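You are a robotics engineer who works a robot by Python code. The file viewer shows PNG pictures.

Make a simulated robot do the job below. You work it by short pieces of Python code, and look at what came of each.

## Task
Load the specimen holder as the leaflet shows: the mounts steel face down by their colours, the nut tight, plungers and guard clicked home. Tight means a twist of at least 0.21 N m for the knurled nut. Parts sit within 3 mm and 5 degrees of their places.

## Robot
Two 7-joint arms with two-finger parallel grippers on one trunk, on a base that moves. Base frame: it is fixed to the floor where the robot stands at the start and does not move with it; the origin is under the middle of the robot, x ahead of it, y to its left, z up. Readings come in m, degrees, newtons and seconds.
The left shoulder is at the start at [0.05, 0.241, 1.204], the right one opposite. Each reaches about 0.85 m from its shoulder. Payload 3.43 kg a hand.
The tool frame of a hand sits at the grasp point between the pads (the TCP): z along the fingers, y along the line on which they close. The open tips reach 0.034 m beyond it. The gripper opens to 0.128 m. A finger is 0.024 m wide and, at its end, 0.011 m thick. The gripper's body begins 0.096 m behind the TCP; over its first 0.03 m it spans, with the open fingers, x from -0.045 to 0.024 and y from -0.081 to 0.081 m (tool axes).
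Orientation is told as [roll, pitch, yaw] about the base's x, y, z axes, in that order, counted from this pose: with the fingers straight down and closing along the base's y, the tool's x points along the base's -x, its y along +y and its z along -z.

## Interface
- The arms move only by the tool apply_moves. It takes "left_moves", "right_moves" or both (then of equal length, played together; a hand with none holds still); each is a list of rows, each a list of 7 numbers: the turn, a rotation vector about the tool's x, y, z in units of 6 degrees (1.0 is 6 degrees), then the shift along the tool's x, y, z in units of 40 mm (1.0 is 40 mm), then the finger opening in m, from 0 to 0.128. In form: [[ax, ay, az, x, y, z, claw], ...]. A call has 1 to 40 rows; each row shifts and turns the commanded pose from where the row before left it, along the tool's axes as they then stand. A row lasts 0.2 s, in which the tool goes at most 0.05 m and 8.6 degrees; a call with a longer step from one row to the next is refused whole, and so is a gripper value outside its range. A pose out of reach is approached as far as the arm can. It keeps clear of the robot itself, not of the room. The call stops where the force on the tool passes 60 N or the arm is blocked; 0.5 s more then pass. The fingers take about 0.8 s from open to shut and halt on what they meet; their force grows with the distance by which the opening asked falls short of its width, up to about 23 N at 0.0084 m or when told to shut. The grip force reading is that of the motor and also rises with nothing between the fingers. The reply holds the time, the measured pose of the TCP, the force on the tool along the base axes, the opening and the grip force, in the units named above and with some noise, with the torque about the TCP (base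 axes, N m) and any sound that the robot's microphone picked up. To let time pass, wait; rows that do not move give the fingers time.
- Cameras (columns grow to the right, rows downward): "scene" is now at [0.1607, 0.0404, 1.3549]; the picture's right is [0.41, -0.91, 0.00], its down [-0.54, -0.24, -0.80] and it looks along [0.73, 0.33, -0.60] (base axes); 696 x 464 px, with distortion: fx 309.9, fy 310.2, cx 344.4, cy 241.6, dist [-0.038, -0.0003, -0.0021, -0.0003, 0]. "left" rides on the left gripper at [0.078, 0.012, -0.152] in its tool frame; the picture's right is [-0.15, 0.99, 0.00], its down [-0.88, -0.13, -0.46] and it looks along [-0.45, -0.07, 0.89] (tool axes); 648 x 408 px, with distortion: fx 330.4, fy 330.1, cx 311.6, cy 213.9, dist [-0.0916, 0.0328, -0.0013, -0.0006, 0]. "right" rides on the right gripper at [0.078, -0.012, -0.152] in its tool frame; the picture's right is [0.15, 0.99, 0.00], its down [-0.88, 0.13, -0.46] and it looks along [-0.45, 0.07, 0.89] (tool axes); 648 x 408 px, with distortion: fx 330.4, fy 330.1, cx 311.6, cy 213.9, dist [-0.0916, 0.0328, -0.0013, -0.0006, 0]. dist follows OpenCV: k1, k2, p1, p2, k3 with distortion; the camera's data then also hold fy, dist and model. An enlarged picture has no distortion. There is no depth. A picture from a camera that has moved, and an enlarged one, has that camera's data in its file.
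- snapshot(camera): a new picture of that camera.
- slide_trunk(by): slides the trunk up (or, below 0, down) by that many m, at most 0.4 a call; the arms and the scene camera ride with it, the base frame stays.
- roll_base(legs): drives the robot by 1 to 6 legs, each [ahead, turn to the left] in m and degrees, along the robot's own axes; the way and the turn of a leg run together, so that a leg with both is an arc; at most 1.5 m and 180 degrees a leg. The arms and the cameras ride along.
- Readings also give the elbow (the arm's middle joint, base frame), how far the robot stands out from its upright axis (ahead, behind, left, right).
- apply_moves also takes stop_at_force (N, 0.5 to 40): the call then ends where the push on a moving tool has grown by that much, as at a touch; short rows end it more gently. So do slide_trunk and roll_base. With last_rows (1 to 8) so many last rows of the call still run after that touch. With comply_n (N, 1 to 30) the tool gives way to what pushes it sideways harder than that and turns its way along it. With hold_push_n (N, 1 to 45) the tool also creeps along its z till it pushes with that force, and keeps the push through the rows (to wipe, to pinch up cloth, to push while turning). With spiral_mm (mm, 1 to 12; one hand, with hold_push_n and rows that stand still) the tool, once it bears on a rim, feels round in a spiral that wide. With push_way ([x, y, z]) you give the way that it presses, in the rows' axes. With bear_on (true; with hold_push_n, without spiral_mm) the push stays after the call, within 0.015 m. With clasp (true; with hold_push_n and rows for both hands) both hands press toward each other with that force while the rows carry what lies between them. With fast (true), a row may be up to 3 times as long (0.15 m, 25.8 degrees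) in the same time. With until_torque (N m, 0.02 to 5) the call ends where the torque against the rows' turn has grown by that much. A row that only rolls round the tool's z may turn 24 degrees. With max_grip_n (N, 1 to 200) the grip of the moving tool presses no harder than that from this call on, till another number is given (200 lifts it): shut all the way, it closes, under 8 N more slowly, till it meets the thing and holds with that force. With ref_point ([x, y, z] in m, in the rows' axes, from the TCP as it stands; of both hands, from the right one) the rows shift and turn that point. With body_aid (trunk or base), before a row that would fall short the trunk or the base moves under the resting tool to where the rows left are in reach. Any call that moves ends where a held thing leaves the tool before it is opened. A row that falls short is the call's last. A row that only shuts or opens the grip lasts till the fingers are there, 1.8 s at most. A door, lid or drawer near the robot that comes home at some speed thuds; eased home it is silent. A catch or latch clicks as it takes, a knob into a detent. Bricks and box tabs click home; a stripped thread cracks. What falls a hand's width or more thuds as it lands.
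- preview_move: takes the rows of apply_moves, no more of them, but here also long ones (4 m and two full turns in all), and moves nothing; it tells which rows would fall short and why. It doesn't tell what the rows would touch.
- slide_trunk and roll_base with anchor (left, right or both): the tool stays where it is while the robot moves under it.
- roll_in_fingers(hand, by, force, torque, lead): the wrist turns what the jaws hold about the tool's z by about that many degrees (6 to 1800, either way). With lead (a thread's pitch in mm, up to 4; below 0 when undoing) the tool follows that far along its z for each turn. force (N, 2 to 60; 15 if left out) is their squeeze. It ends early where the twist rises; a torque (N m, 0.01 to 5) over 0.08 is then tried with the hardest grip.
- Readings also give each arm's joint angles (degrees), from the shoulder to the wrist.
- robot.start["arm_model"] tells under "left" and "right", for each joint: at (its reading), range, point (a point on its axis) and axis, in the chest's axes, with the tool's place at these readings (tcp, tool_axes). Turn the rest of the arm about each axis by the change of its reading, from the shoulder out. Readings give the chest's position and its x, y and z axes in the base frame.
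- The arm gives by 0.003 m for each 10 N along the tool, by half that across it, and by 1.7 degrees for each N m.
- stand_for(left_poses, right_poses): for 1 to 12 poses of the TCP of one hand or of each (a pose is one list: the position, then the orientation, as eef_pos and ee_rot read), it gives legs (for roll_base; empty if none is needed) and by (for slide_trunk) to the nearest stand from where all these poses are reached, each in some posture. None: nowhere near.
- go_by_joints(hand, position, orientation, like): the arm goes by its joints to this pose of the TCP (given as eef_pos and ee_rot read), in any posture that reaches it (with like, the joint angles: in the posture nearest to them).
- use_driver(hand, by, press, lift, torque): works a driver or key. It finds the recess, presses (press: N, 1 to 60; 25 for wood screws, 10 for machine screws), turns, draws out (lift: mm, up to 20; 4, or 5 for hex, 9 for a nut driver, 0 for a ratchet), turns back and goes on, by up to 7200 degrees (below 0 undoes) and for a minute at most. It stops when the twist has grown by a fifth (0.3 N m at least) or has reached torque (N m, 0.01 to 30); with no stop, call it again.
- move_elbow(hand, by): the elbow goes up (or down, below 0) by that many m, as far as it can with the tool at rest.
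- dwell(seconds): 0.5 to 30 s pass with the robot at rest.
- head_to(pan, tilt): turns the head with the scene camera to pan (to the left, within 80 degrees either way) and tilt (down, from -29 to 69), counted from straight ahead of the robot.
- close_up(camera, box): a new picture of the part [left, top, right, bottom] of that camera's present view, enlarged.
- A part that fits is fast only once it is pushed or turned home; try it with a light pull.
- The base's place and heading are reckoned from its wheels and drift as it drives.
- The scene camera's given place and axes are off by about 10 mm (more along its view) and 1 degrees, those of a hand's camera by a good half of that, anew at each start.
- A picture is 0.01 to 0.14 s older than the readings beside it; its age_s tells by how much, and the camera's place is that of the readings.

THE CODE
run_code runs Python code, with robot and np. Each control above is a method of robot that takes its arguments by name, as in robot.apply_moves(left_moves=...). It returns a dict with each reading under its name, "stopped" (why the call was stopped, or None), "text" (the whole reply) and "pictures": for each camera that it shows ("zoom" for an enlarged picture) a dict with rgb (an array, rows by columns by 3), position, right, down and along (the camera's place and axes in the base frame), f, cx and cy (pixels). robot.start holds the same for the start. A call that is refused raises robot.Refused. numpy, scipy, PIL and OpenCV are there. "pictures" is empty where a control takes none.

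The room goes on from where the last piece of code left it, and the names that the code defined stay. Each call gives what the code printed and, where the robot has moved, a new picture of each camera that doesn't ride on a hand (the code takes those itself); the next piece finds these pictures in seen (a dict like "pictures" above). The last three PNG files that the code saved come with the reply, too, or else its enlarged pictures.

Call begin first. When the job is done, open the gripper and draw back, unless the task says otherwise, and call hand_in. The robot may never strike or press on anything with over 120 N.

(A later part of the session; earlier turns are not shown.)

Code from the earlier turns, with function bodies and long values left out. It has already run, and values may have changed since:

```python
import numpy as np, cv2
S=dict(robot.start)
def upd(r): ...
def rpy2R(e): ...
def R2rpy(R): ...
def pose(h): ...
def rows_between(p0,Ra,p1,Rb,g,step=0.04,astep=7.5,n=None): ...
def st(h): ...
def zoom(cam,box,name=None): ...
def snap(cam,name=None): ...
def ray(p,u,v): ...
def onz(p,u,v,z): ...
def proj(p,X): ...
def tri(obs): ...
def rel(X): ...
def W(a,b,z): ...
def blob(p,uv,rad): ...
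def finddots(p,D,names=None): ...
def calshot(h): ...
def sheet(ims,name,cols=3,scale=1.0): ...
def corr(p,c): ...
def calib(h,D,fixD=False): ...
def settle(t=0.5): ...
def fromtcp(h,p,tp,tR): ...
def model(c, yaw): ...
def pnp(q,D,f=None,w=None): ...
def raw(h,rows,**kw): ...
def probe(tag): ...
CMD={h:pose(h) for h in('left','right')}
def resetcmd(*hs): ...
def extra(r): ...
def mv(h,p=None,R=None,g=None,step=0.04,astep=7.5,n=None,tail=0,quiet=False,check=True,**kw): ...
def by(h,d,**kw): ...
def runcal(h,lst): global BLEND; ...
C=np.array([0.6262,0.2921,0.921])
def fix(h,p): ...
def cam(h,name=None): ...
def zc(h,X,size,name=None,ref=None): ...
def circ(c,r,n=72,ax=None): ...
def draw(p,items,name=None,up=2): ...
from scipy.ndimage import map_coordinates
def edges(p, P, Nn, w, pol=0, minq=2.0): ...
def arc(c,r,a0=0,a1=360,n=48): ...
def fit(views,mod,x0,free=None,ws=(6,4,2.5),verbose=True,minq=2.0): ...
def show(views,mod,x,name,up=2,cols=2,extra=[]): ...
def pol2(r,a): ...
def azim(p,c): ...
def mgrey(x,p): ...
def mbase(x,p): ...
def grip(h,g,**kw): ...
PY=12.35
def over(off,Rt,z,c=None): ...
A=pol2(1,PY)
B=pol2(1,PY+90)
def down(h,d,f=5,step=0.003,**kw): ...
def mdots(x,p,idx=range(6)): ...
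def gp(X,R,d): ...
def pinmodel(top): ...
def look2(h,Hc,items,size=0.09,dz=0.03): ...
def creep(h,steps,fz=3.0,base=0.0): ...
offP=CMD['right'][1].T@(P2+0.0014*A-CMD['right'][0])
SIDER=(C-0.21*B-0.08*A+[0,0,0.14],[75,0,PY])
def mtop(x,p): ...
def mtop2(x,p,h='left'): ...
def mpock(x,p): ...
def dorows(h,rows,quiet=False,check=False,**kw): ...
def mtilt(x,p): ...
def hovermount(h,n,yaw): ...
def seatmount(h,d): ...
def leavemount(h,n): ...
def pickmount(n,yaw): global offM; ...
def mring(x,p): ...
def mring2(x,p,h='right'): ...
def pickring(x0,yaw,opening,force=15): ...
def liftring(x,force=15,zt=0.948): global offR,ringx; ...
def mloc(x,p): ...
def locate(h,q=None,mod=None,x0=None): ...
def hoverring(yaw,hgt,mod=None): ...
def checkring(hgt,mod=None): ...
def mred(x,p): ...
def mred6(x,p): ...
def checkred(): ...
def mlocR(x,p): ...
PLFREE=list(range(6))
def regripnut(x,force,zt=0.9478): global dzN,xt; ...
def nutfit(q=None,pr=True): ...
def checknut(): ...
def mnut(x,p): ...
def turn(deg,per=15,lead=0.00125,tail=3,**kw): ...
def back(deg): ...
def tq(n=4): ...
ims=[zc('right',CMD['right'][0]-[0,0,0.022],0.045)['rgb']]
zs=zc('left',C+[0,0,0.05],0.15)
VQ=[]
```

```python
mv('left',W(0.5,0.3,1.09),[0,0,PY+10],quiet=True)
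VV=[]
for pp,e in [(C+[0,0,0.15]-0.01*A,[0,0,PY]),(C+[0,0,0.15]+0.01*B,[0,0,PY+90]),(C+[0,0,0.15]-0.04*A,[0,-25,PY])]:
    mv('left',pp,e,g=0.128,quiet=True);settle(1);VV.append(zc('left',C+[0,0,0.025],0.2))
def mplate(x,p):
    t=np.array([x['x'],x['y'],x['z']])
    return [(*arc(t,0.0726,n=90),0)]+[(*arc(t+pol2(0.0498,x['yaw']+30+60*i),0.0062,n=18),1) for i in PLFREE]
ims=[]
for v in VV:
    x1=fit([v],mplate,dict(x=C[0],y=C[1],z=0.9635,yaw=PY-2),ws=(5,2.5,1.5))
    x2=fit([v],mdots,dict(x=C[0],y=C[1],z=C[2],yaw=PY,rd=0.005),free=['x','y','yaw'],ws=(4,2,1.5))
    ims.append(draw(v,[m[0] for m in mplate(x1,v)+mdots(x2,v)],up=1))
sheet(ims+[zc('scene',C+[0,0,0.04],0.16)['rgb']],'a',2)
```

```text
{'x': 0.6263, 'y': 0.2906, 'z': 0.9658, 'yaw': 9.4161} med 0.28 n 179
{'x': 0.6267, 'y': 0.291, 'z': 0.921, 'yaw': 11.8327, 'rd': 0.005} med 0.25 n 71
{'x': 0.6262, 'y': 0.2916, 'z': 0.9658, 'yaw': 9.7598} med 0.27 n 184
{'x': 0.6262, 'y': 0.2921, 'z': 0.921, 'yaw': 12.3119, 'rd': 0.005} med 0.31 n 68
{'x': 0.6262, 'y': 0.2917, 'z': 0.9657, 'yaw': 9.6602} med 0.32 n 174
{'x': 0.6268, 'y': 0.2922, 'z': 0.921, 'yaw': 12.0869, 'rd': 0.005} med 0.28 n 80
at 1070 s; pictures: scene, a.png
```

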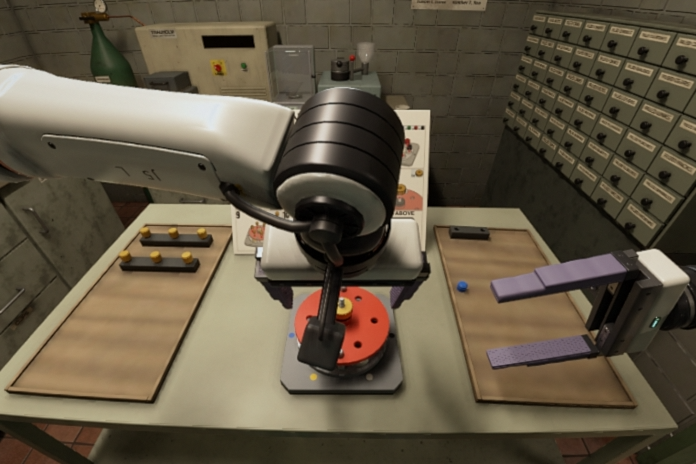

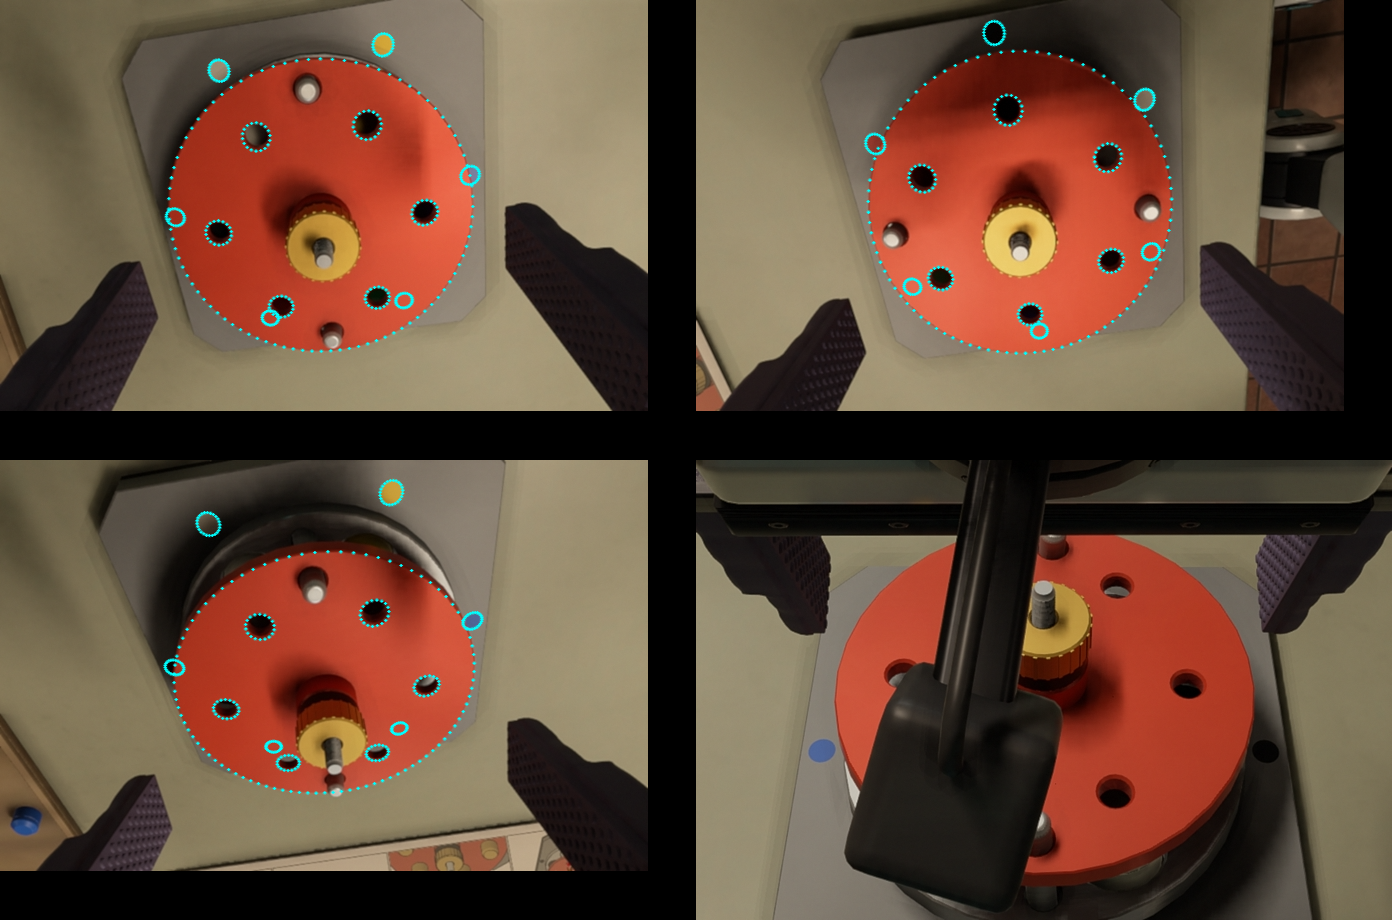

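```python
PN=C*[1,1,0]+pol2(0.0607,PY+180-2.6)
mv('left',PN+[0,0,1.06],[0,0,PY],g=0.02,quiet=True,tail=2)
mv('left',PN+[0,0,1.012],step=0.012,quiet=True)
mv('left',PN+[0,0,1.002],step=0.003,quiet=True,stop_at_force=3);assert not S['stopped'];settle()
YP=PY-2.45
def plateyaw(h,pic=False):
    global YP
    v=zc(h,C+[0,0,0.025],0.2)
    x1=fit([v],mplate,dict(x=C[0],y=C[1],z=0.9655,yaw=YP),ws=(4,2,1.5),verbose=False);YP=x1['yaw']
    x2=fit([v],lambda x,p:mdots(x,p,[0,1]),dict(x=C[0],y=C[1],z=C[2],yaw=PY,rd=0.005),free=['x','y','yaw'],ws=(4,2,1.5),verbose=False)
    if pic:draw(v,[m[0] for m in mplate(x1,v)+mdots(x2,v,[0,1])],'a')
    return round(x1['yaw']-x2['yaw'],2),round(x2['yaw'],2)
print(plateyaw('left'))
by('left',-0.003*B,quiet=True,step=0.001)
for i in range(14):
    by('left',-0.0007*B,quiet=True,tail=3);F=np.array(S['left_contact_force']);y=plateyaw('left')
    print(i,np.round([F@A,F@B,F[2]],1),y)
    if y[0]>-0.25 or abs(F@B)>12:break
plateyaw('left',True)
```

```text
(np.float64(-2.54), np.float64(12.3))
0 [ 0.1  0.7 -0.1] (np.float64(-3.14), np.float64(12.22))
1 [ 0.   0.  -0.5] (np.float64(-3.07), np.float64(12.21))
2 [ 0.1 -0.1 -0.8] (np.float64(-2.8), np.float64(12.2))
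3 [ 0.3 -0.4  0.6] (np.float64(-2.63), np.float64(12.22))
4 [0.9 0.3 0.3] (np.float64(-2.29), np.float64(12.22))
5 [ 0.3 -0.4 -0.2] (np.float64(-1.66), np.float64(12.19))
6 [-0.9  1.   0.3] (np.float64(-1.3), np.float64(12.19))
7 [0.2 2.  1.2] (np.float64(-0.92), np.float64(12.2))
8 [-0.   1.3 -0.6] (np.float64(-0.55), np.float64(12.25))
9 [-0.7  1.3 -0.1] (np.float64(-0.06), np.float64(12.24))
at 1085 s; pictures: scene, a.png
```

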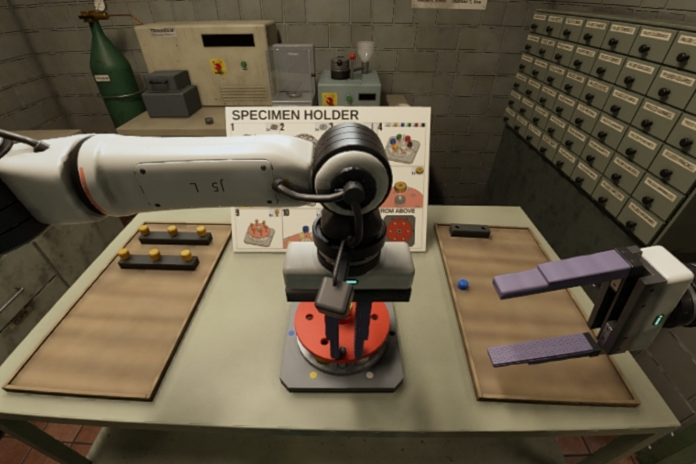

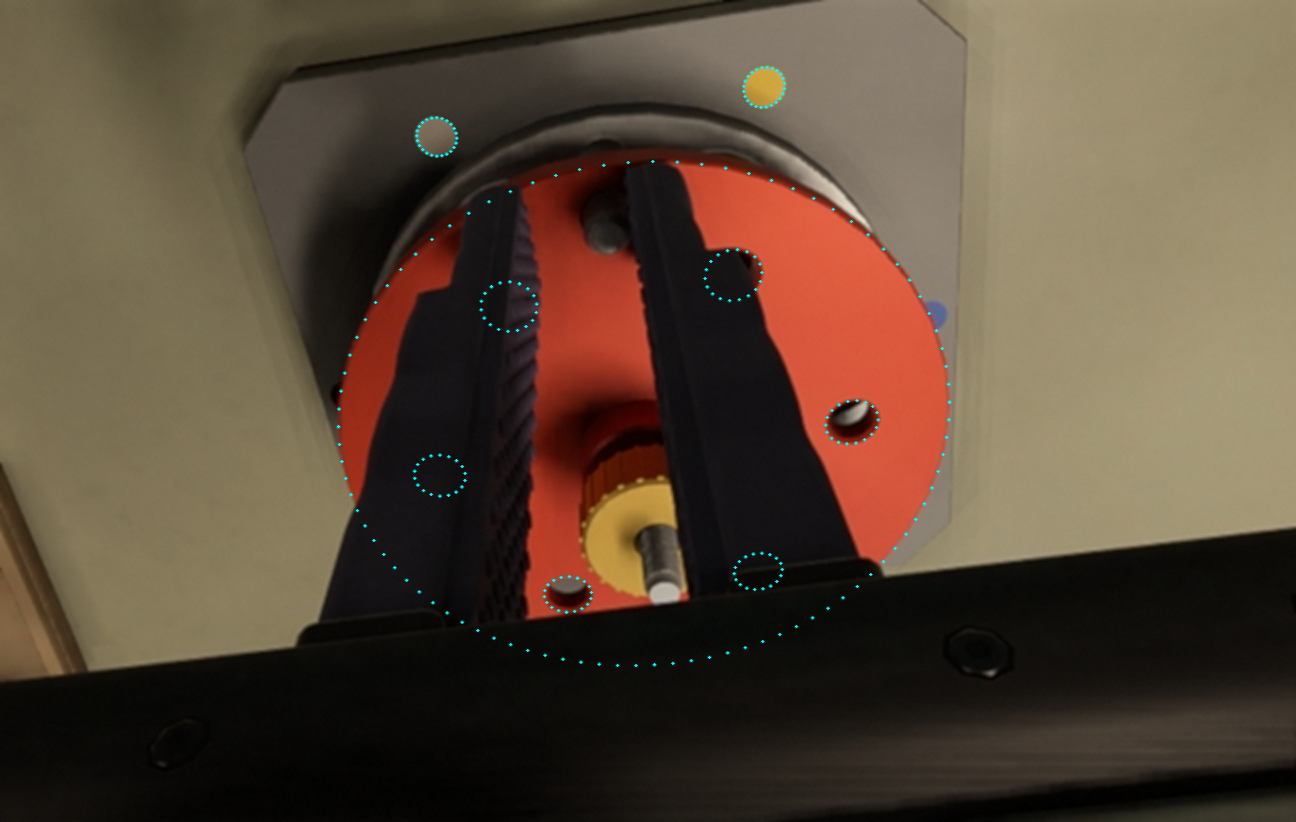

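```python
by('left',0.005*B,quiet=True,step=0.002)
by('left',[0,0,0.07],quiet=True,step=0.02)
mv('left',C+[0,0,0.15]-0.01*A,[0,0,PY],g=0.128,quiet=True);settle(1)
YP=PY;print(plateyaw('left',True),plateyaw('left',True))
pts=[[(91,108),(829,62),(84,504)],[(283,102),(1009,104),(279,529)],[(474,93),(1160,135),(479,556)],[(141,283),(766,246),(150,654)],[(296,273),(924,264),(297,674)],[(451,264),(1055,280),(446,694)]]
def mhead(x,p):
    c=np.array([x['x'],x['y'],x['z']]);return [(*arc(c,x['r'],n=36),0)]
PL=[]
for a,b,c_ in pts:
    X,e=tri([(VQ[0],*a),(VQ[1],b[0]-648,b[1]),(VQ[2],c_[0],c_[1]-411)]);PL.append(X);print(X.round(4),rel(X),np.round(e,4))
```

```text
(np.float64(0.33), np.float64(11.82)) (np.float64(0.36), np.float64(11.82))
[0.7216 0.6302 0.9505] [0.613 0.314 0.951] [0.0002 0.0004 0.0006]
[0.7112 0.6941 0.9491] [0.616 0.378 0.949] [0.0006 0.0003 0.0004]
[0.6978 0.758  0.9506] [0.616 0.444 0.951] [0.0012 0.0013 0.0005]
[0.8012 0.6452 0.9501] [0.694 0.312 0.95 ] [0.001  0.0008 0.0002]
[0.7888 0.7092 0.9501] [0.695 0.377 0.95 ] [0.0006 0.0007 0.0004]
[0.7766 0.7731 0.9502] [0.696 0.442 0.95 ] [0.0005 0.0003 0.0005]
at 1090 s; pictures: scene, a.png
```

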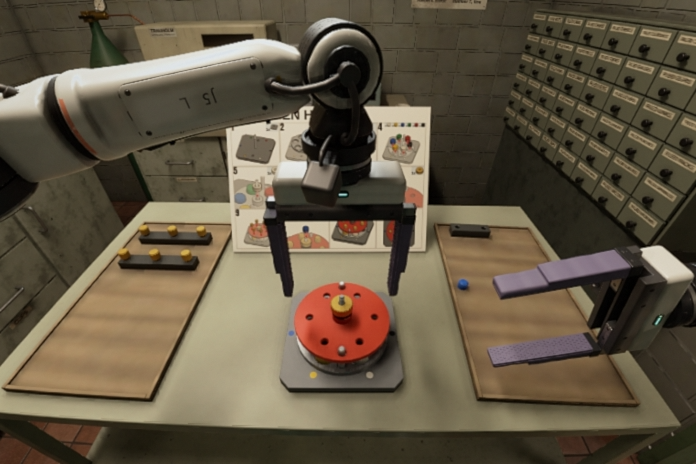

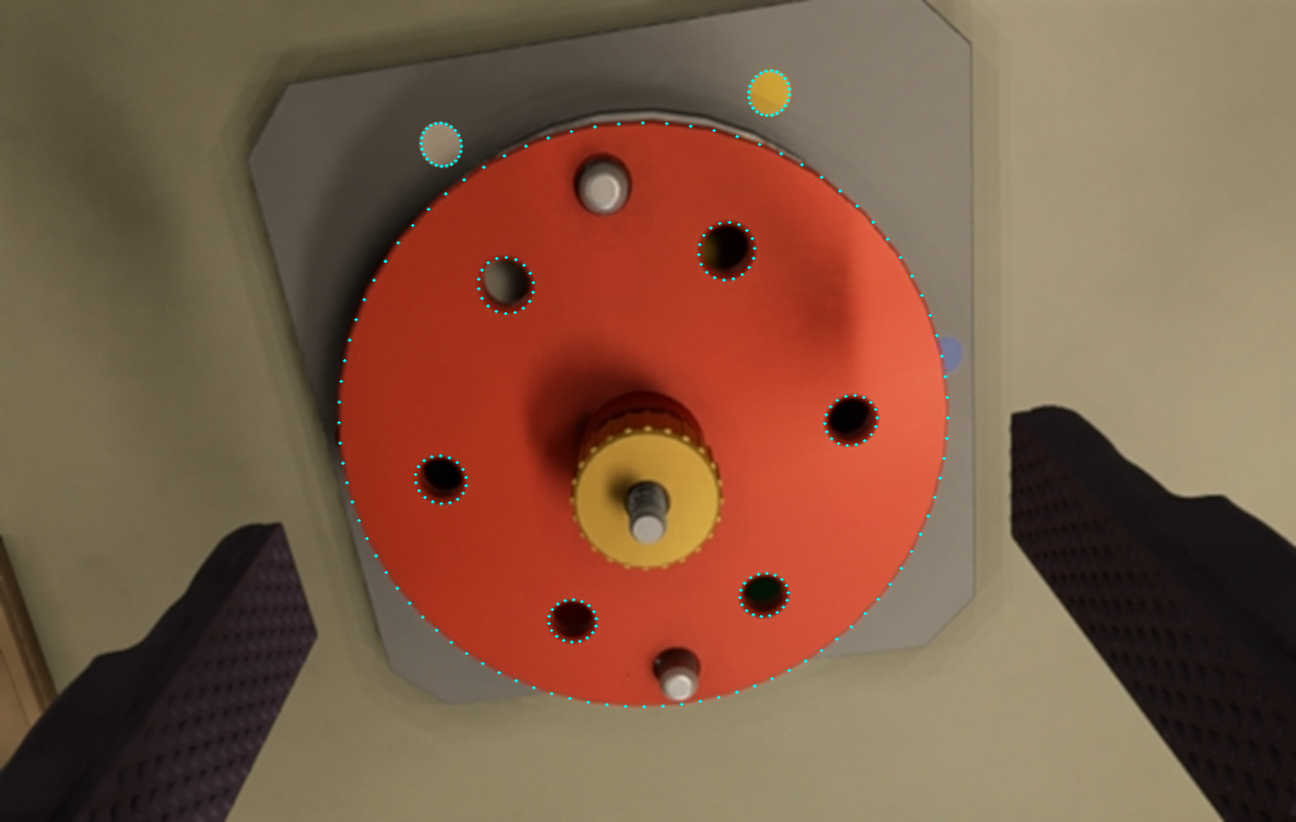

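```python
mv('right',C-0.29*B-0.10*A+[0,0,0.15],[72,0,PY],quiet=True);print(rel(S['right_elbow']))
mv('left',W(0.52,0.28,1.07),[0,-10,PY+10],g=0.034,quiet=True)
for p_ in PL:p_[2]=0.950
TP=-20
def mhead(x,p):
    c=np.array([x['x'],x['y'],x['z']]);az=azim(p,c)
    return [(*arc(c,x['r'],n=36),0)]
k=0;yaw=PY+8
R=rpy2R([0,TP,yaw]);fw=pol2(1,yaw)
mv('left',gp(PL[k]+0.003*fw+[0,0,0.012],R,0.034),R,quiet=True);settle(1)
z=zc('left',PL[k]-[0,0,0.008],0.05)
xh=fit([z],mhead,dict(x=PL[k][0],y=PL[k][1],z=0.950,r=0.0072),free=['x','y','r'],ws=(14,6,3))
c=np.array([xh[q] for q in 'xyz'])
draw(z,[circ(c,xh['r'],36),circ(c-[0,0,0.002],0.009,36),circ(c-[0,0,0.015],0.009,36),circ(c-[0,0,0.02],0.006,24)],'a')
print(S['left_joint angles'])
```

```text
[ 0.055 -0.535  1.111]
{'x': 0.722, 'y': 0.6314, 'z': 0.95, 'r': 0.0083} med 0.26 n 12
[92.1, 49.4, -90.8, 85.7, -103.0, 76.6, -133.2]
at 1096 s; pictures: scene, a.png
```

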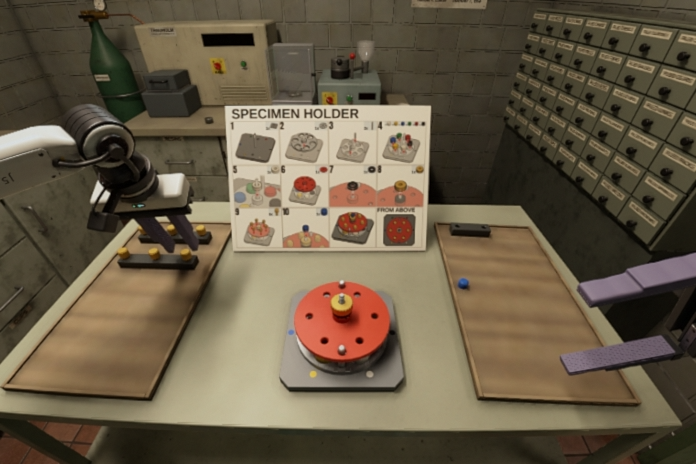

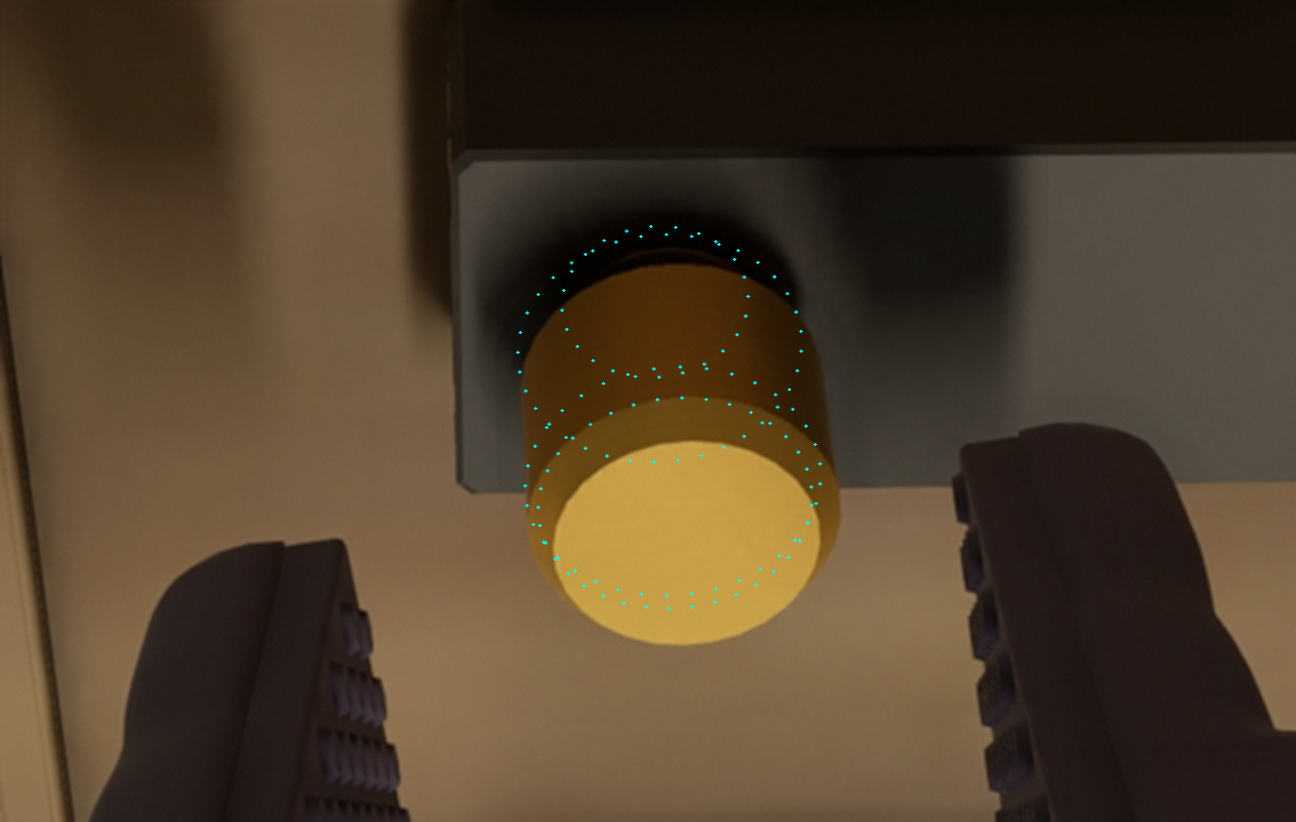

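```python
zA1=z
mv('left',PL[0]+[0,0,0.06],[0,0,PY+40],g=0.06,quiet=True)
mv('left',PL[0]+[0,0,0.055]-0.005*A,[0,0,PY+120],quiet=True);settle(1)
zA2=zc('left',PL[0]-[0,0,0.008],0.05)
mv('left',PL[0]+[0,0,0.055]-0.02*A,[0,-40,PY+10],quiet=True);settle(1)
zA3=zc('left',PL[0]-[0,0,0.008],0.05)
sheet([zA1['rgb'],zA2['rgb'],zA3['rgb']],'a',2)
```

```text
at 1105 s; pictures: scene, a.png
```

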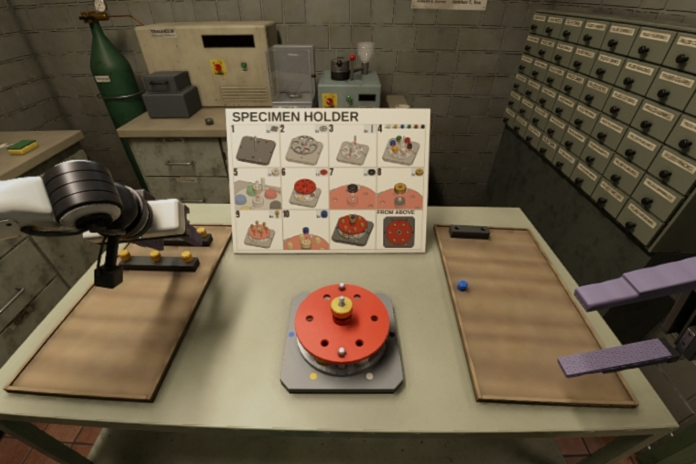

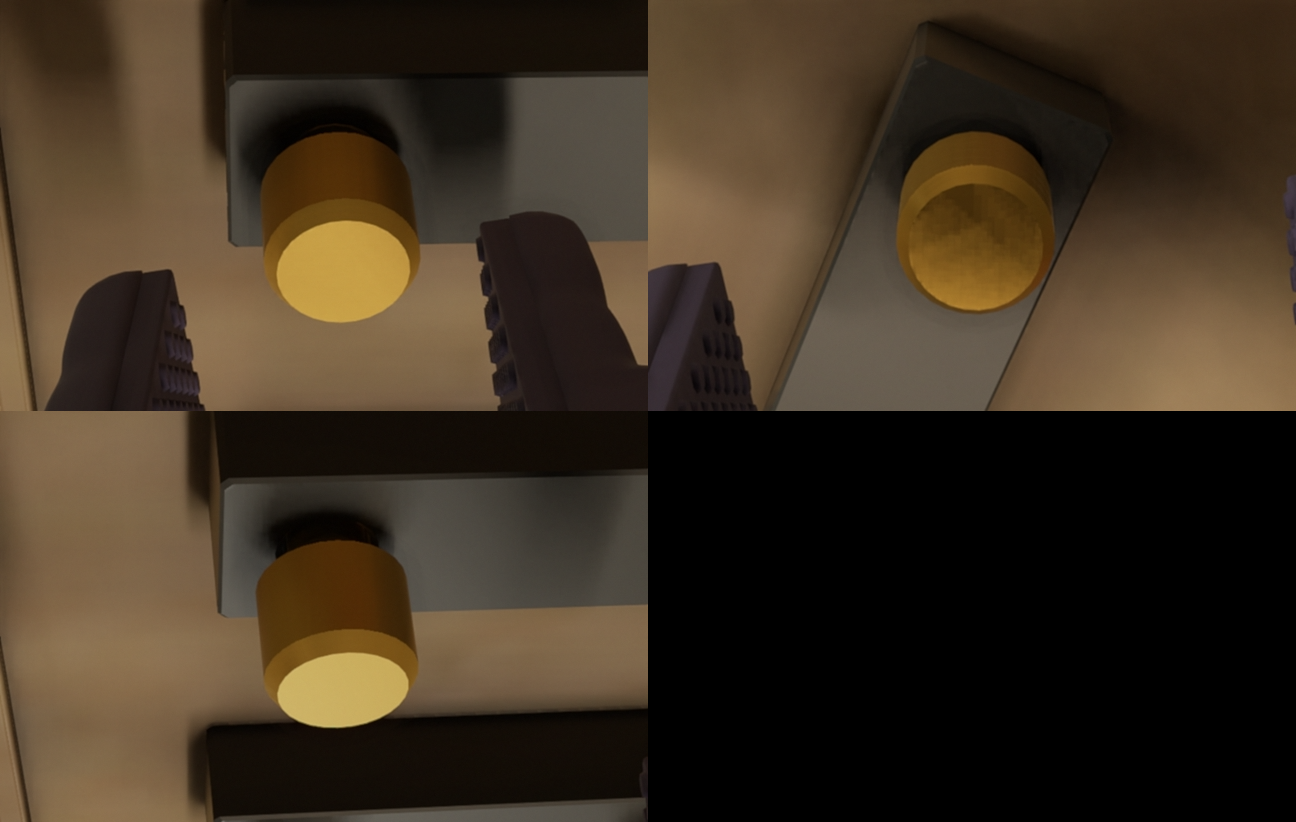

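```python
X,e=tri([(zA1,343.5,271.5),(zA2,976-648,247),(zA3,343,690-411)]);print(X,e)
def mhead(x,p):
    c=np.array([x['x'],x['y'],x['z']]);az=azim(p,c)
    return [(*arc(c,x['r'],n=36),0),(*arc(c-[0,0,x['c']],x['R'],az-70,az+70,n=20),0),(*arc(c-[0,0,x['h']],x['R'],az-70,az+70,n=20),0)]
xh=fit([zA1,zA2,zA3],mhead,dict(x=X[0],y=X[1],z=X[2],r=0.0078,R=0.0093,c=0.002,h=0.016),ws=(8,5,3))
for v in (zA1,zA2,zA3): fit([v],mhead,xh,free=['x','y'],ws=(8,5,3))
sheet([draw(v,[m[0] for m in mhead(xh,v)],up=1) for v in(zA1,zA2,zA3)],'a',2)
print('rack top corner',tri([(zA1,231,83),(zA2,921-648,62),(zA3,225,487-411)]))
```

```text
[0.72092922 0.6312288  0.95349977] [0.0009381223184878427, 0.0006002863651388612, 0.0005075036341611501]
{'x': 0.7207, 'y': 0.631, 'z': 0.9532, 'r': 0.008, 'R': 0.0096, 'c': 0.0021, 'h': 0.0148} med 0.47 n 160
{'x': 0.7222, 'y': 0.6317, 'z': 0.9532, 'r': 0.008, 'R': 0.0096, 'c': 0.0021, 'h': 0.0148} med 0.37 n 24
{'x': 0.7207, 'y': 0.6309, 'z': 0.9532, 'r': 0.008, 'R': 0.0096, 'c': 0.0021, 'h': 0.0148} med 0.48 n 73
{'x': 0.7207, 'y': 0.6312, 'z': 0.9532, 'r': 0.008, 'R': 0.0096, 'c': 0.0021, 'h': 0.0148} med 0.32 n 76
rack top corner (array([0.73149415, 0.62290217, 0.91122977]), [0.004605235523900111, 0.0034354403328213995, 0.0026911868667499382])
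at 1105 s; pictures: a.png
```

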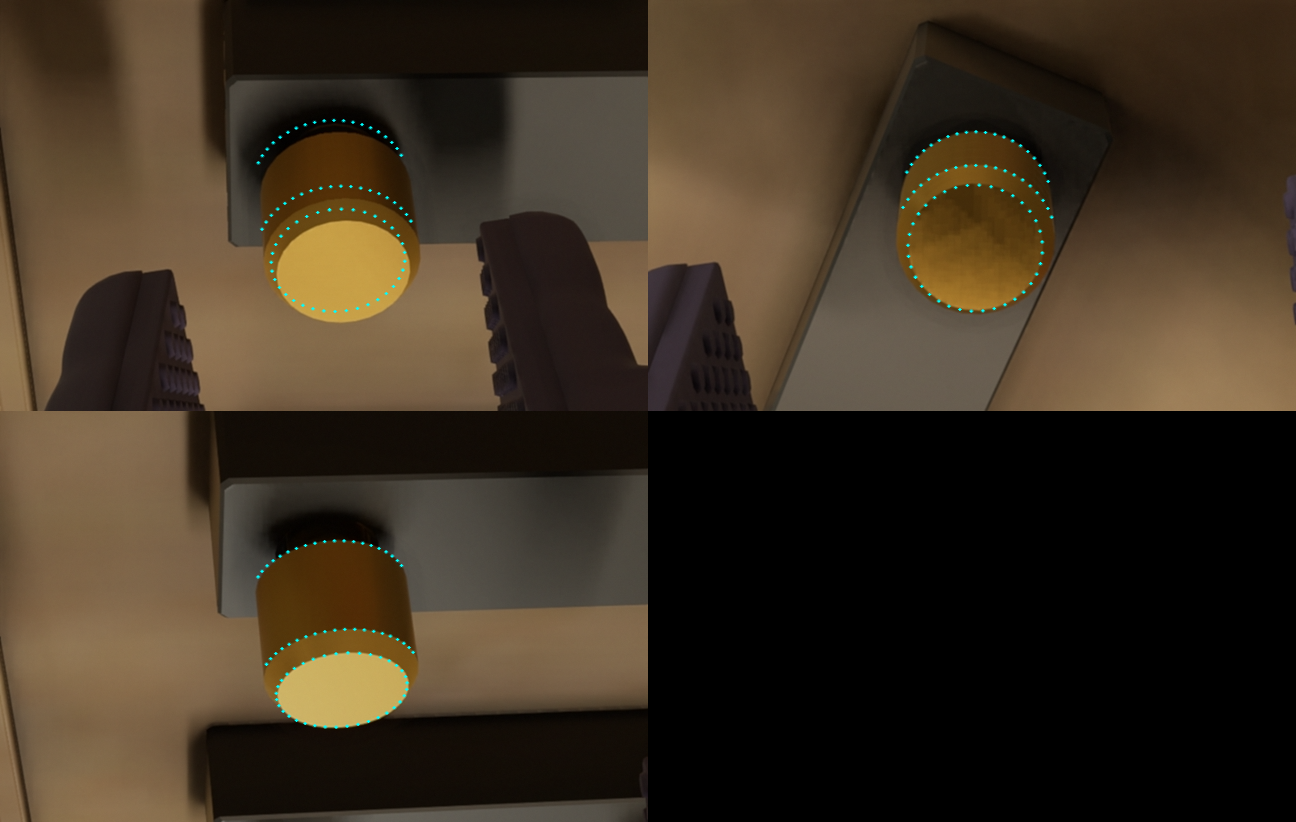

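```python
ZP=0.9535
for p_ in PL:p_[2]=ZP;p_[:2]+=[-0.0005,0.001]
def headfit(h,X,q=None,ws=(20,10,5,3)):
    z=zc(h,X-[0,0,0.008],0.05,ref=q);best=None
    az=np.radians(azim(z,X));u=np.array([np.cos(az),np.sin(az)]);w=np.array([-u[1],u[0]])
    # coarse search on edge strength
    g=cv2.GaussianBlur(z['rgb'].astype(np.float32),(0,0),1.5)
    m=np.sqrt((cv2.Sobel(g,cv2.CV_32F,1,0)**2+cv2.Sobel(g,cv2.CV_32F,0,1)**2).sum(2));m=np.minimum(m,25)
    for a in np.arange(-0.004,0.0041,0.00025):
        for b in np.arange(-0.003,0.0031,0.00025):
            c=X[:2]+a*u+b*w;P=np.concatenate([t[0] for t in mhead(dict(xh,x=c[0],y=c[1],z=X[2]),z)]);uv=proj(z,P)
            s=map_coordinates(m,[uv[:,1],uv[:,0]],order=1).mean()
            if best is None or s>best[0]:best=(s,c)
    x=fit([z],mhead,dict(xh,x=best[1][0],y=best[1][1],z=X[2]),free=['x','y'],ws=(4,3),minq=1,verbose=False)
    return np.array([x[k] for k in 'xyz']),draw(z,[m_[0] for m_ in mhead(x,z)],up=1)
def pickpl(k,yaw):
    global offP
    h='left';R=rpy2R([0,TP,yaw]);fw=pol2(1,yaw)
    mv(h,gp(PL[k]+0.003*fw+[0,0,0.04],R,0.034),R,g=0.034,quiet=True)
    mv(h,gp(PL[k]+0.003*fw+[0,0,0.010],R,0.034),R,step=0.012,quiet=True);settle(1)
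    X,im1=headfit(h,PL[k]);print('found',((X-PL[k])*1e3).round(1))
    mv(h,gp(X+0.003*fw+[0,0,-0.0125],R,0.034),R,step=0.004,quiet=True,stop_at_force=3);assert not S['stopped']
    settle();X,im1=headfit(h,X)
    dy=(X-CMD[h][0])@CMD[h][1][:,1]
    if abs(dy)>0.0004: by(h,dy*CMD[h][1][:,1],quiet=True)
    grip(h,0.0,max_grip_n=10,quiet=True);settle()
    offP=CMD[h][1].T@(X-CMD[h][0])
    by(h,[0,0,0.024],step=0.004,stop_at_force=4);assert not S['stopped']
    X,im2=headfit(h,CMD[h][0]+CMD[h][1]@offP);offP=CMD[h][1].T@(X-CMD[h][0]);print('off',(offP*1e3).round(2))
    sheet([im1,im2],'p',2)
    by(h,[0,0,0.03],step=0.008,quiet=True)
ZR=0.9648
def holepos(i,x=None):
    x=x or dict(x=C[0],y=C[1],z=ZR,yaw=PY)
    return np.array([x['x'],x['y'],x['z']])+pol2(0.0498,x['yaw']+30+60*i)
def hoverpl(i,yaw):
    h='left';R=rpy2R([0,TP,yaw]);t=holepos(i)
    mv(h,over(offP,R,1.012,C+0.16*B+0.02*A),R,step=0.015,astep=4,quiet=True)
    zc_=1.064 if (t-C)@B<0 else 1.035
    mv(h,over(offP,R,zc_,C+0.10*B),R,step=0.012,astep=4,quiet=True)
    mv(h,over(offP,R,zc_,t),R,step=0.012,quiet=True)
    mv(h,over(offP,R,ZR+0.040+0.003,t),R,step=0.006,quiet=True,stop_at_force=3);assert not S['stopped'];settle(1);st(h)
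    return checkpl(i)
def checkpl(i):
    h='left';q=cam(h);v=zc(h,C+[0,0,0.04],0.2,ref=q)
    x1=fit([v],mplate,dict(x=C[0],y=C[1],z=0.9655,yaw=PY),ws=(6,3,1.5))
    t=holepos(i,x1);X,im=headfit(h,CMD[h][0]+CMD[h][1]@offP,q)
    z=zc(h,t+[0,0,0.01],0.05,ref=q)
    xo=fit([z],lambda x,p:[(*arc([x['x'],x['y'],t[2]],0.0062,azim(p,t)-100,azim(p,t)+100,n=30),1)],dict(x=t[0],y=t[1]),ws=(7,4,3),verbose=False)
    t2=np.array([xo['x'],xo['y'],t[2]]);print('hole refit',((t2-t)*1e3).round(2))
    if np.linalg.norm(t2-t)<0.0012:t=t2
    d=(t-X)*[1,1,0];print('corr A,B',round(d@A*1e3,2),round(d@B*1e3,2))
    it=[circ(t,0.0062,30),circ(X-[0,0,0.038],0.005,24),circ(X-[0,0,0.040],0.003,12)]
    sheet([draw(v,[m[0] for m in mplate(x1,v)],up=1),draw(z,it,up=1),draw(zc('right',t+[0,0,0.012],0.06),it,up=1),im],'a',2)
    return d
pickpl(0,PY+8)
d=hoverpl(1,PY)
```

```text
found [0.2 0.1 0. ]
left pos [0.7127, 0.628, 0.9962] rot [-0.1, -20.1, 20.4] F [-0.4, -0.2, -0.1] M [-0.01, -0.03, -0.02] w 0.018 gf 8.3 stop None t 1114.8
off [-0.47  0.21 20.85]
left pos [0.6085, 0.3397, 1.0271] rot [0.1, -19.9, 12.3] F [0.5, -0.6, -0.8] M [0.02, -0.03, -0.03] w 0.018 gf 8.5 stop None t 1124.9
{'x': 0.6259, 'y': 0.2915, 'z': 0.9656, 'yaw': 12.1815} med 0.4 n 120
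hole refit [-0.22  0.53  0.  ]
corr A,B -0.39 -0.08
at 1125 s; pictures: scene, p.png, a.png
```

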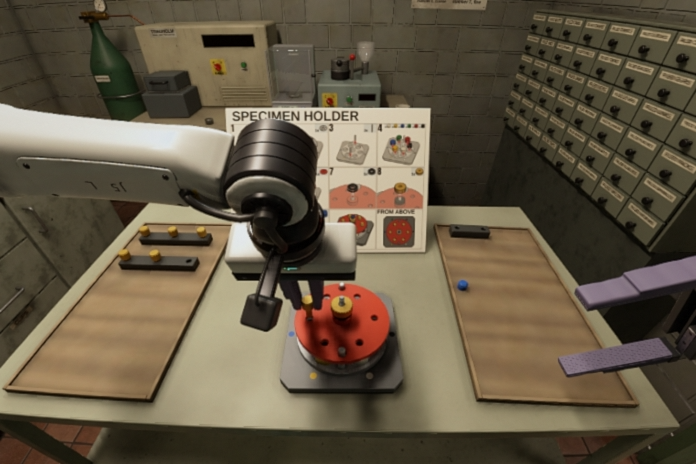

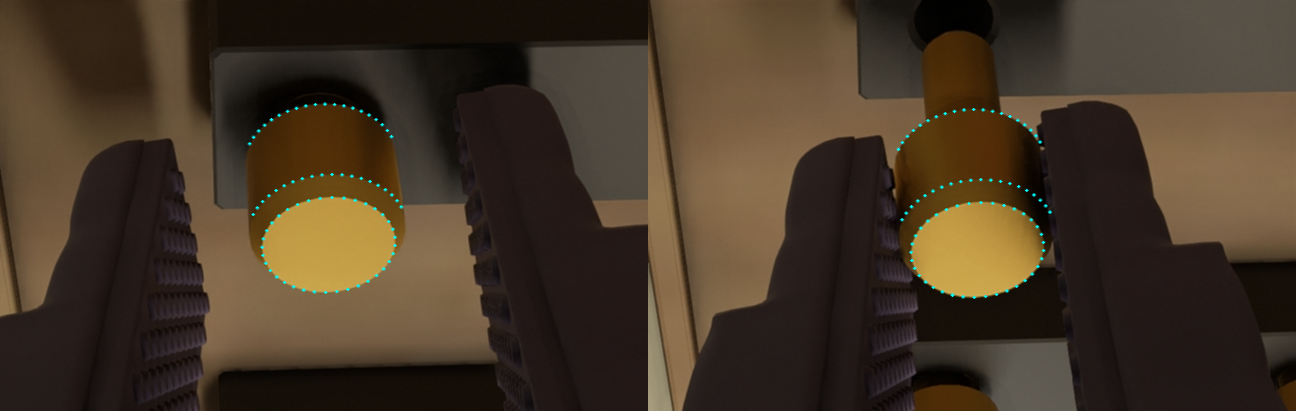

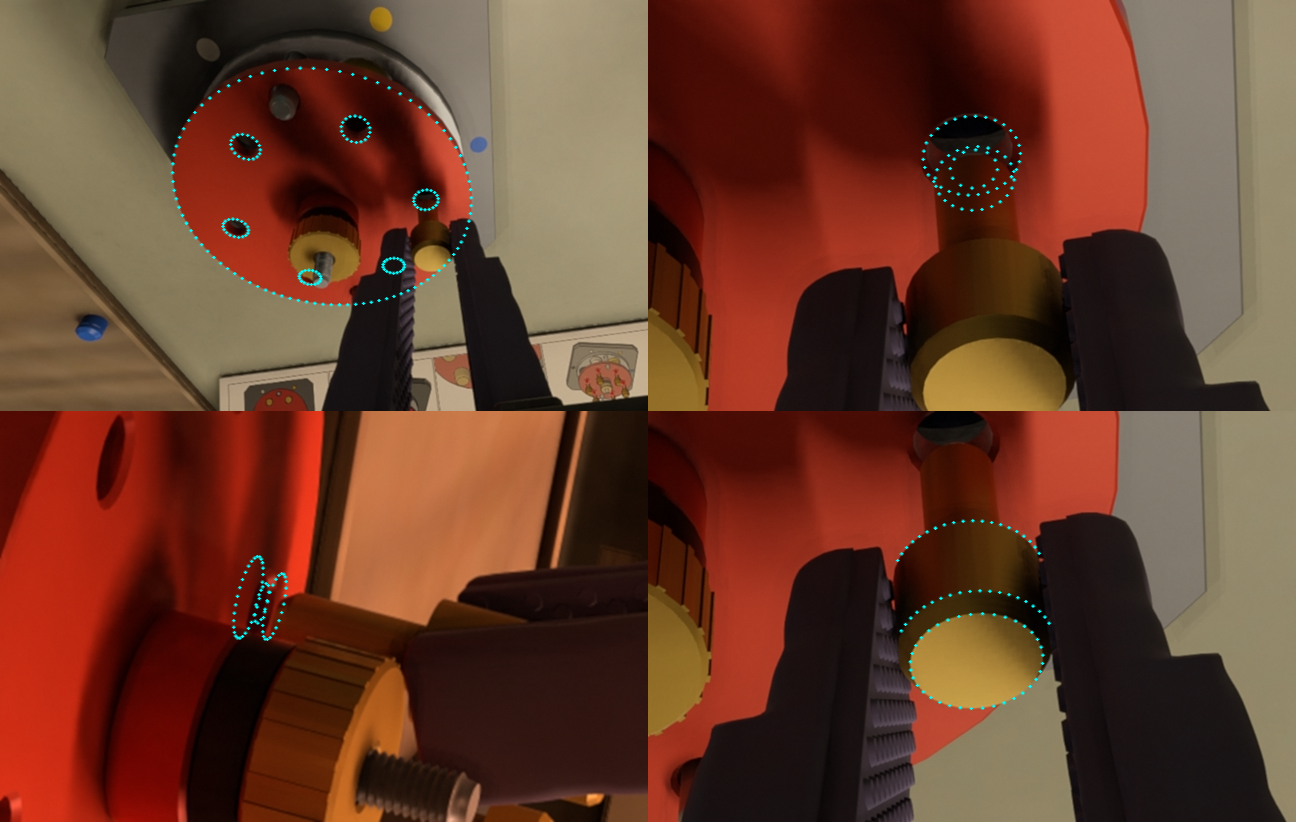

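```python
by('left',d,quiet=True)
hit=creep('left',[0.002,0.002,0.002,0.002,0.003,0.003,0.003,0.002,0.002,0.001,0.001,0.001,0.001,0.001,0.001,0.001,0.001],fz=4)
print((CMD['left'][0]+CMD['left'][1]@offP).round(4))
t=holepos(1)
sheet([zc('left',t+[0,0,0.01],0.05)['rgb'],zc('right',t+[0,0,0.0],0.08)['rgb']],'a',2)
```

```text
[0.608  0.3389 1.0253] 1.0259 F(A,B,z) [0.7 0.2 0. ] [0.0, 0.0, -0.04] 0.018
[0.608  0.3389 1.0232] 1.0225 F(A,B,z) [-0.8 -0.2  0.4] [-0.03, -0.01, -0.01] 0.018
[0.608  0.3389 1.0212] 1.0208 F(A,B,z) [-0.  -0.5  0.7] [0.01, 0.03, 0.04] 0.018
[0.608  0.3389 1.0193] 1.0202 F(A,B,z) [ 0.3 -0.5 -1.1] [0.01, 0.03, 0.01] 0.018
[0.6081 0.3389 1.0162] 1.0154 F(A,B,z) [-1.2  0.8 -0.2] [0.03, -0.04, 0.03] 0.018
[0.6081 0.339  1.0132] 1.0137 F(A,B,z) [-0.2  0.2 -1.6] [0.01, 0.02, -0.01] 0.018
[0.6082 0.339  1.0103] 1.0107 F(A,B,z) [-0.2  0.4 -0.6] [0.02, -0.01, 0.0] 0.018
[0.6083 0.339  1.0083] 1.0088 F(A,B,z) [-0.2 -0.3 -0.9] [-0.01, -0.02, 0.0] 0.018
[0.6083 0.339  1.0063] 1.0066 F(A,B,z) [ 0.8 -0.6 -0.2] [0.01, -0.01, 0.03] 0.018
[0.6083 0.339  1.0053] 1.0054 F(A,B,z) [ 0.1 -0.3 -0.9] [-0.03, 0.0, 0.03] 0.018
[0.6083 0.339  1.0044] 1.0052 F(A,B,z) [ 0.   0.1 -0.2] [0.02, -0.02, 0.0] 0.018
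[0.6083 0.3391 1.0035] 1.0045 F(A,B,z) [-0.7  0.5 -0.3] [-0.01, 0.01, 0.02] 0.018
[0.6083 0.339  1.0025] 1.002 F(A,B,z) [-0.8 -0.1 -1. ] [0.01, -0.02, 0.01] 0.018
[0.6084 0.3391 1.0015] 1.0021 F(A,B,z) [-0.4 -0.4 -0.4] [0.01, -0.01, 0.0] 0.018
[0.6084 0.3392 1.0007] 1.0022 F(A,B,z) [-0.5 -0.6 -0.1] [0.04, 0.03, -0.02] 0.018
[0.6085 0.3393 0.9998] 1.0008 F(A,B,z) [-0.7 -1.2  0.1] [-0.01, 0.01, -0.02] 0.018
[0.6085 0.3393 0.9989] 1.0008 F(A,B,z) [ 0.8 -0.5  2.7] [0.0, -0.03, -0.01] 0.018
[0.6158 0.3411 0.9795]
at 1142 s; pictures: scene, a.png
```

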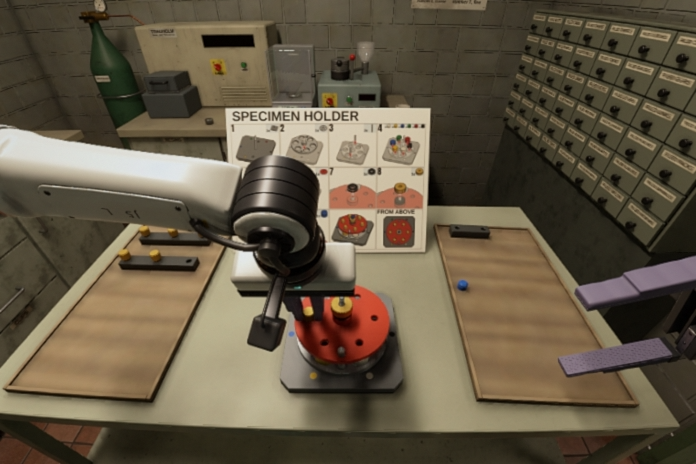

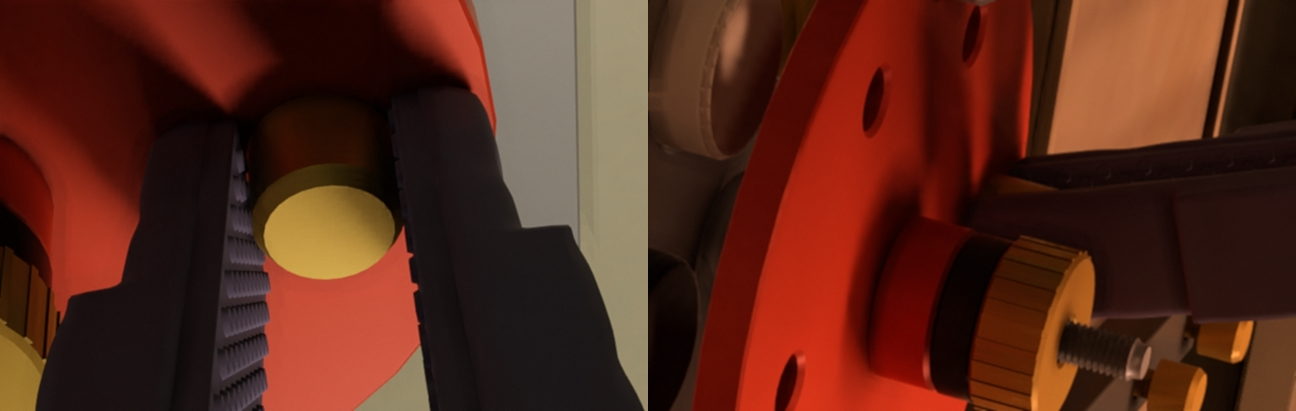

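```python
def leavepl():
    by('left',[0,0,0.001],quiet=True)
    grip('left',0.026,quiet=True)
    by('left',[0,0,0.025],step=0.008,quiet=True)
leavepl()
t=holepos(1)
zb=zc('left',t+[0,0,0.01],0.05)
mv('left',[t[0],t[1],1.025],[0,0,PY],g=0.0,quiet=True,astep=4,tail=3,max_grip_n=10)
mv('left',[t[0],t[1],1.018],step=0.003,quiet=True,stop_at_force=3);assert not S['stopped']
for i in range(14):
    r=by('left',[0,0,-0.001],quiet=True,tail=3,check=False);F=S['left_contact_force']
    print(CMD['left'][0][2].round(4),S['left_eef_pos'][2],F)
    if F[2]>22 or 'click' in r['text']:break
print(r['text'])
sheet([zb['rgb'],zc('right',t+[0,0,0.0],0.08)['rgb']],'a',2)
```

```text
1.0171 1.0182 [-0.3, -0.3, 0.3]
1.0161 1.0156 [0.1, 0.6, -0.4]
1.0152 1.0159 [-0.1, -0.3, -0.3]
1.0142 1.0145 [-0.4, -0.9, 0.3]
  >> ['heard: snap']
1.0133 1.0141 [-0.2, -1.6, 1.5]
1.0124 1.014 [-0.7, -0.9, 2.0]
1.0114 1.014 [-0.8, -0.2, 4.3]
1.0104 1.014 [-1.0, 0.4, 6.3]
1.0094 1.0139 [-0.2, 0.1, 7.4]
1.0084 1.0139 [-0.6, 0.6, 10.1]
1.0074 1.0139 [-1.3, 1.9, 12.4]
1.0064 1.0139 [-1.5, 2.5, 13.7]
1.0054 1.0139 [-2.1, 1.8, 15.6]
1.0044 1.0139 [-1.8, 1.6, 17.9]
clock: 1159.9
left_eef_pos: [0.6151, 0.3412, 1.0139]
left_ee_rot: [-0.3, -0.4, 12.4]
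left_contact_force: [-1.8, 1.6, 17.9]
left_mean force: [-1.59, 2.0, 18.03]
left_moment: [0.06, 0.11, 0.0]
left_grip_width: 0.0
left_gripper_force: 11.6
left_joint angles: [99.7, 21.1, -95.0, 94.7, -81.3, 87.4, -106.1]
left_elbow: [0.4545, 0.5928, 1.2554]
right_eef_pos: [0.5877, -0.0127, 1.0705]
right_ee_rot: [71.9, -0.4, 12.3]
right_contact_force: [-0.1, 0.3, -0.9]
right_mean force: [0.17, 0.08, -0.3]
right_moment: [-0.01, 0.03, 0.01]
right_grip_width: 0.1278
right_gripper_force: 0.0
right_joint angles: [-8.3, 71.4, 12.0, 102.6, -36.3, 85.0, -171.2]
right_elbow: [0.3484, -0.3145, 1.1136]
left joints allow a turn about the tool's z of: [60.0, -300.0]
trunk travel left (down, up): [-0.379, 0.022]
robot x, y, heading: [0.1845, 0.1987, 11.7]
stands out: [0.493, 0.28, 0.392, 0.597]
chest position: [0.186, 0.1997, 1.2079]
chest axes: [[0.9797, 0.2005, 0.0015], [-0.2005, 0.9797, -0.0001], [-0.0015, -0.0002, 1.0]]
head pan, tilt: [0.1, 40.0]
at 1160 s; pictures: scene, a.png
```

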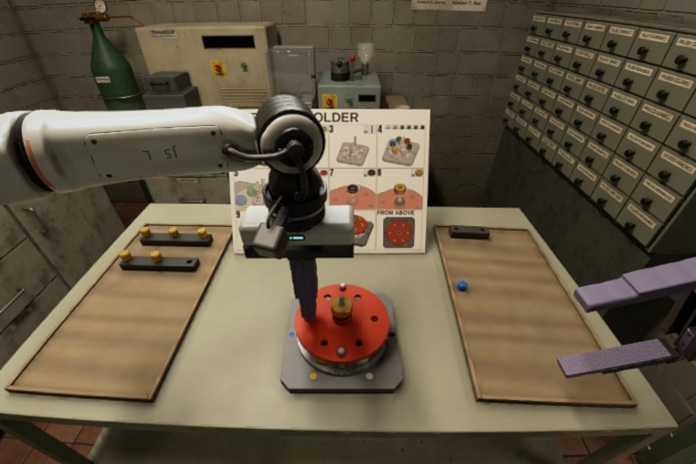

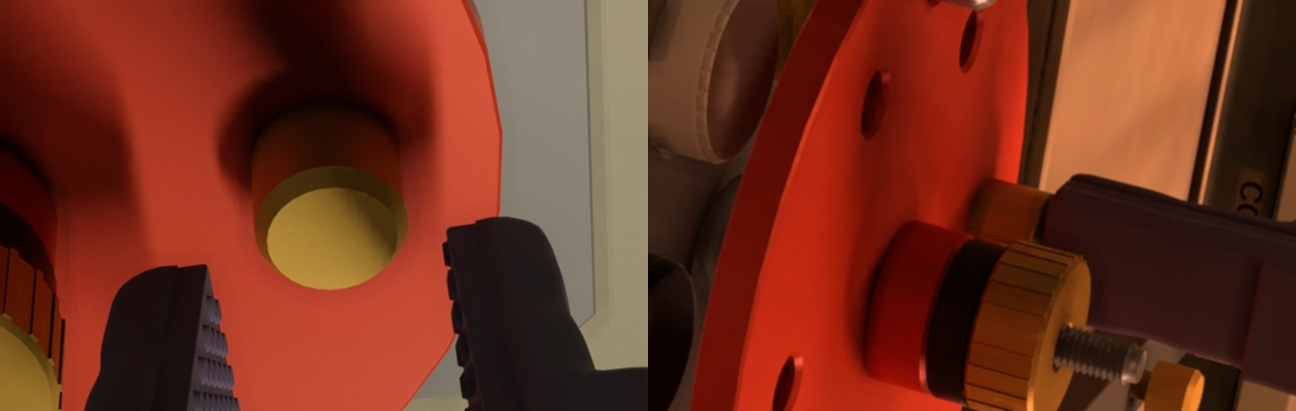

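```python
by('left',[0,0,0.016],step=0.004,quiet=True)
def pulltest(h,t,ztip,opening=0.027):
    grip(h,opening,quiet=True)
    mv(h,[t[0],t[1],ztip+0.034],step=0.004,quiet=True,stop_at_force=3);assert not S['stopped']
    grip(h,0.0,max_grip_n=10,quiet=True);settle(1);st(h);F0=S[h+'_contact_force'][2]
    z0=CMD[h][0][2];fast=False
    for i in range(6):
        r=by(h,[0,0,0.0004],quiet=True,check=False);settle(1);F=S[h+'_contact_force']
        print('  pull',round((CMD[h][0][2]-z0)*1e3,1),S[h+'_eef_pos'][2],F)
        if F[2]<-2.5:fast=True;break
    mv(h,CMD[h][0]*[1,1,0]+[0,0,z0],quiet=True)
    grip(h,opening,quiet=True)
    by(h,[0,0,0.02],step=0.007,quiet=True)
    return fast
print(pulltest('left',t,0.968))
```

```text
left pos [0.6161, 0.3407, 1.0026] rot [-0.3, -0.2, 12.5] F [0.2, -0.2, 0.0] M [-0.01, -0.02, 0.02] w 0.0181 gf 8.6 stop None t 1165.9
  pull 0.4 1.0026 [0.3, 0.2, 0.2]
  pull 0.8 1.0026 [-0.3, -0.3, 0.0]
  pull 1.1 1.0027 [-0.5, 0.0, -4.0]
True
at 1172 s; pictures: scene
```

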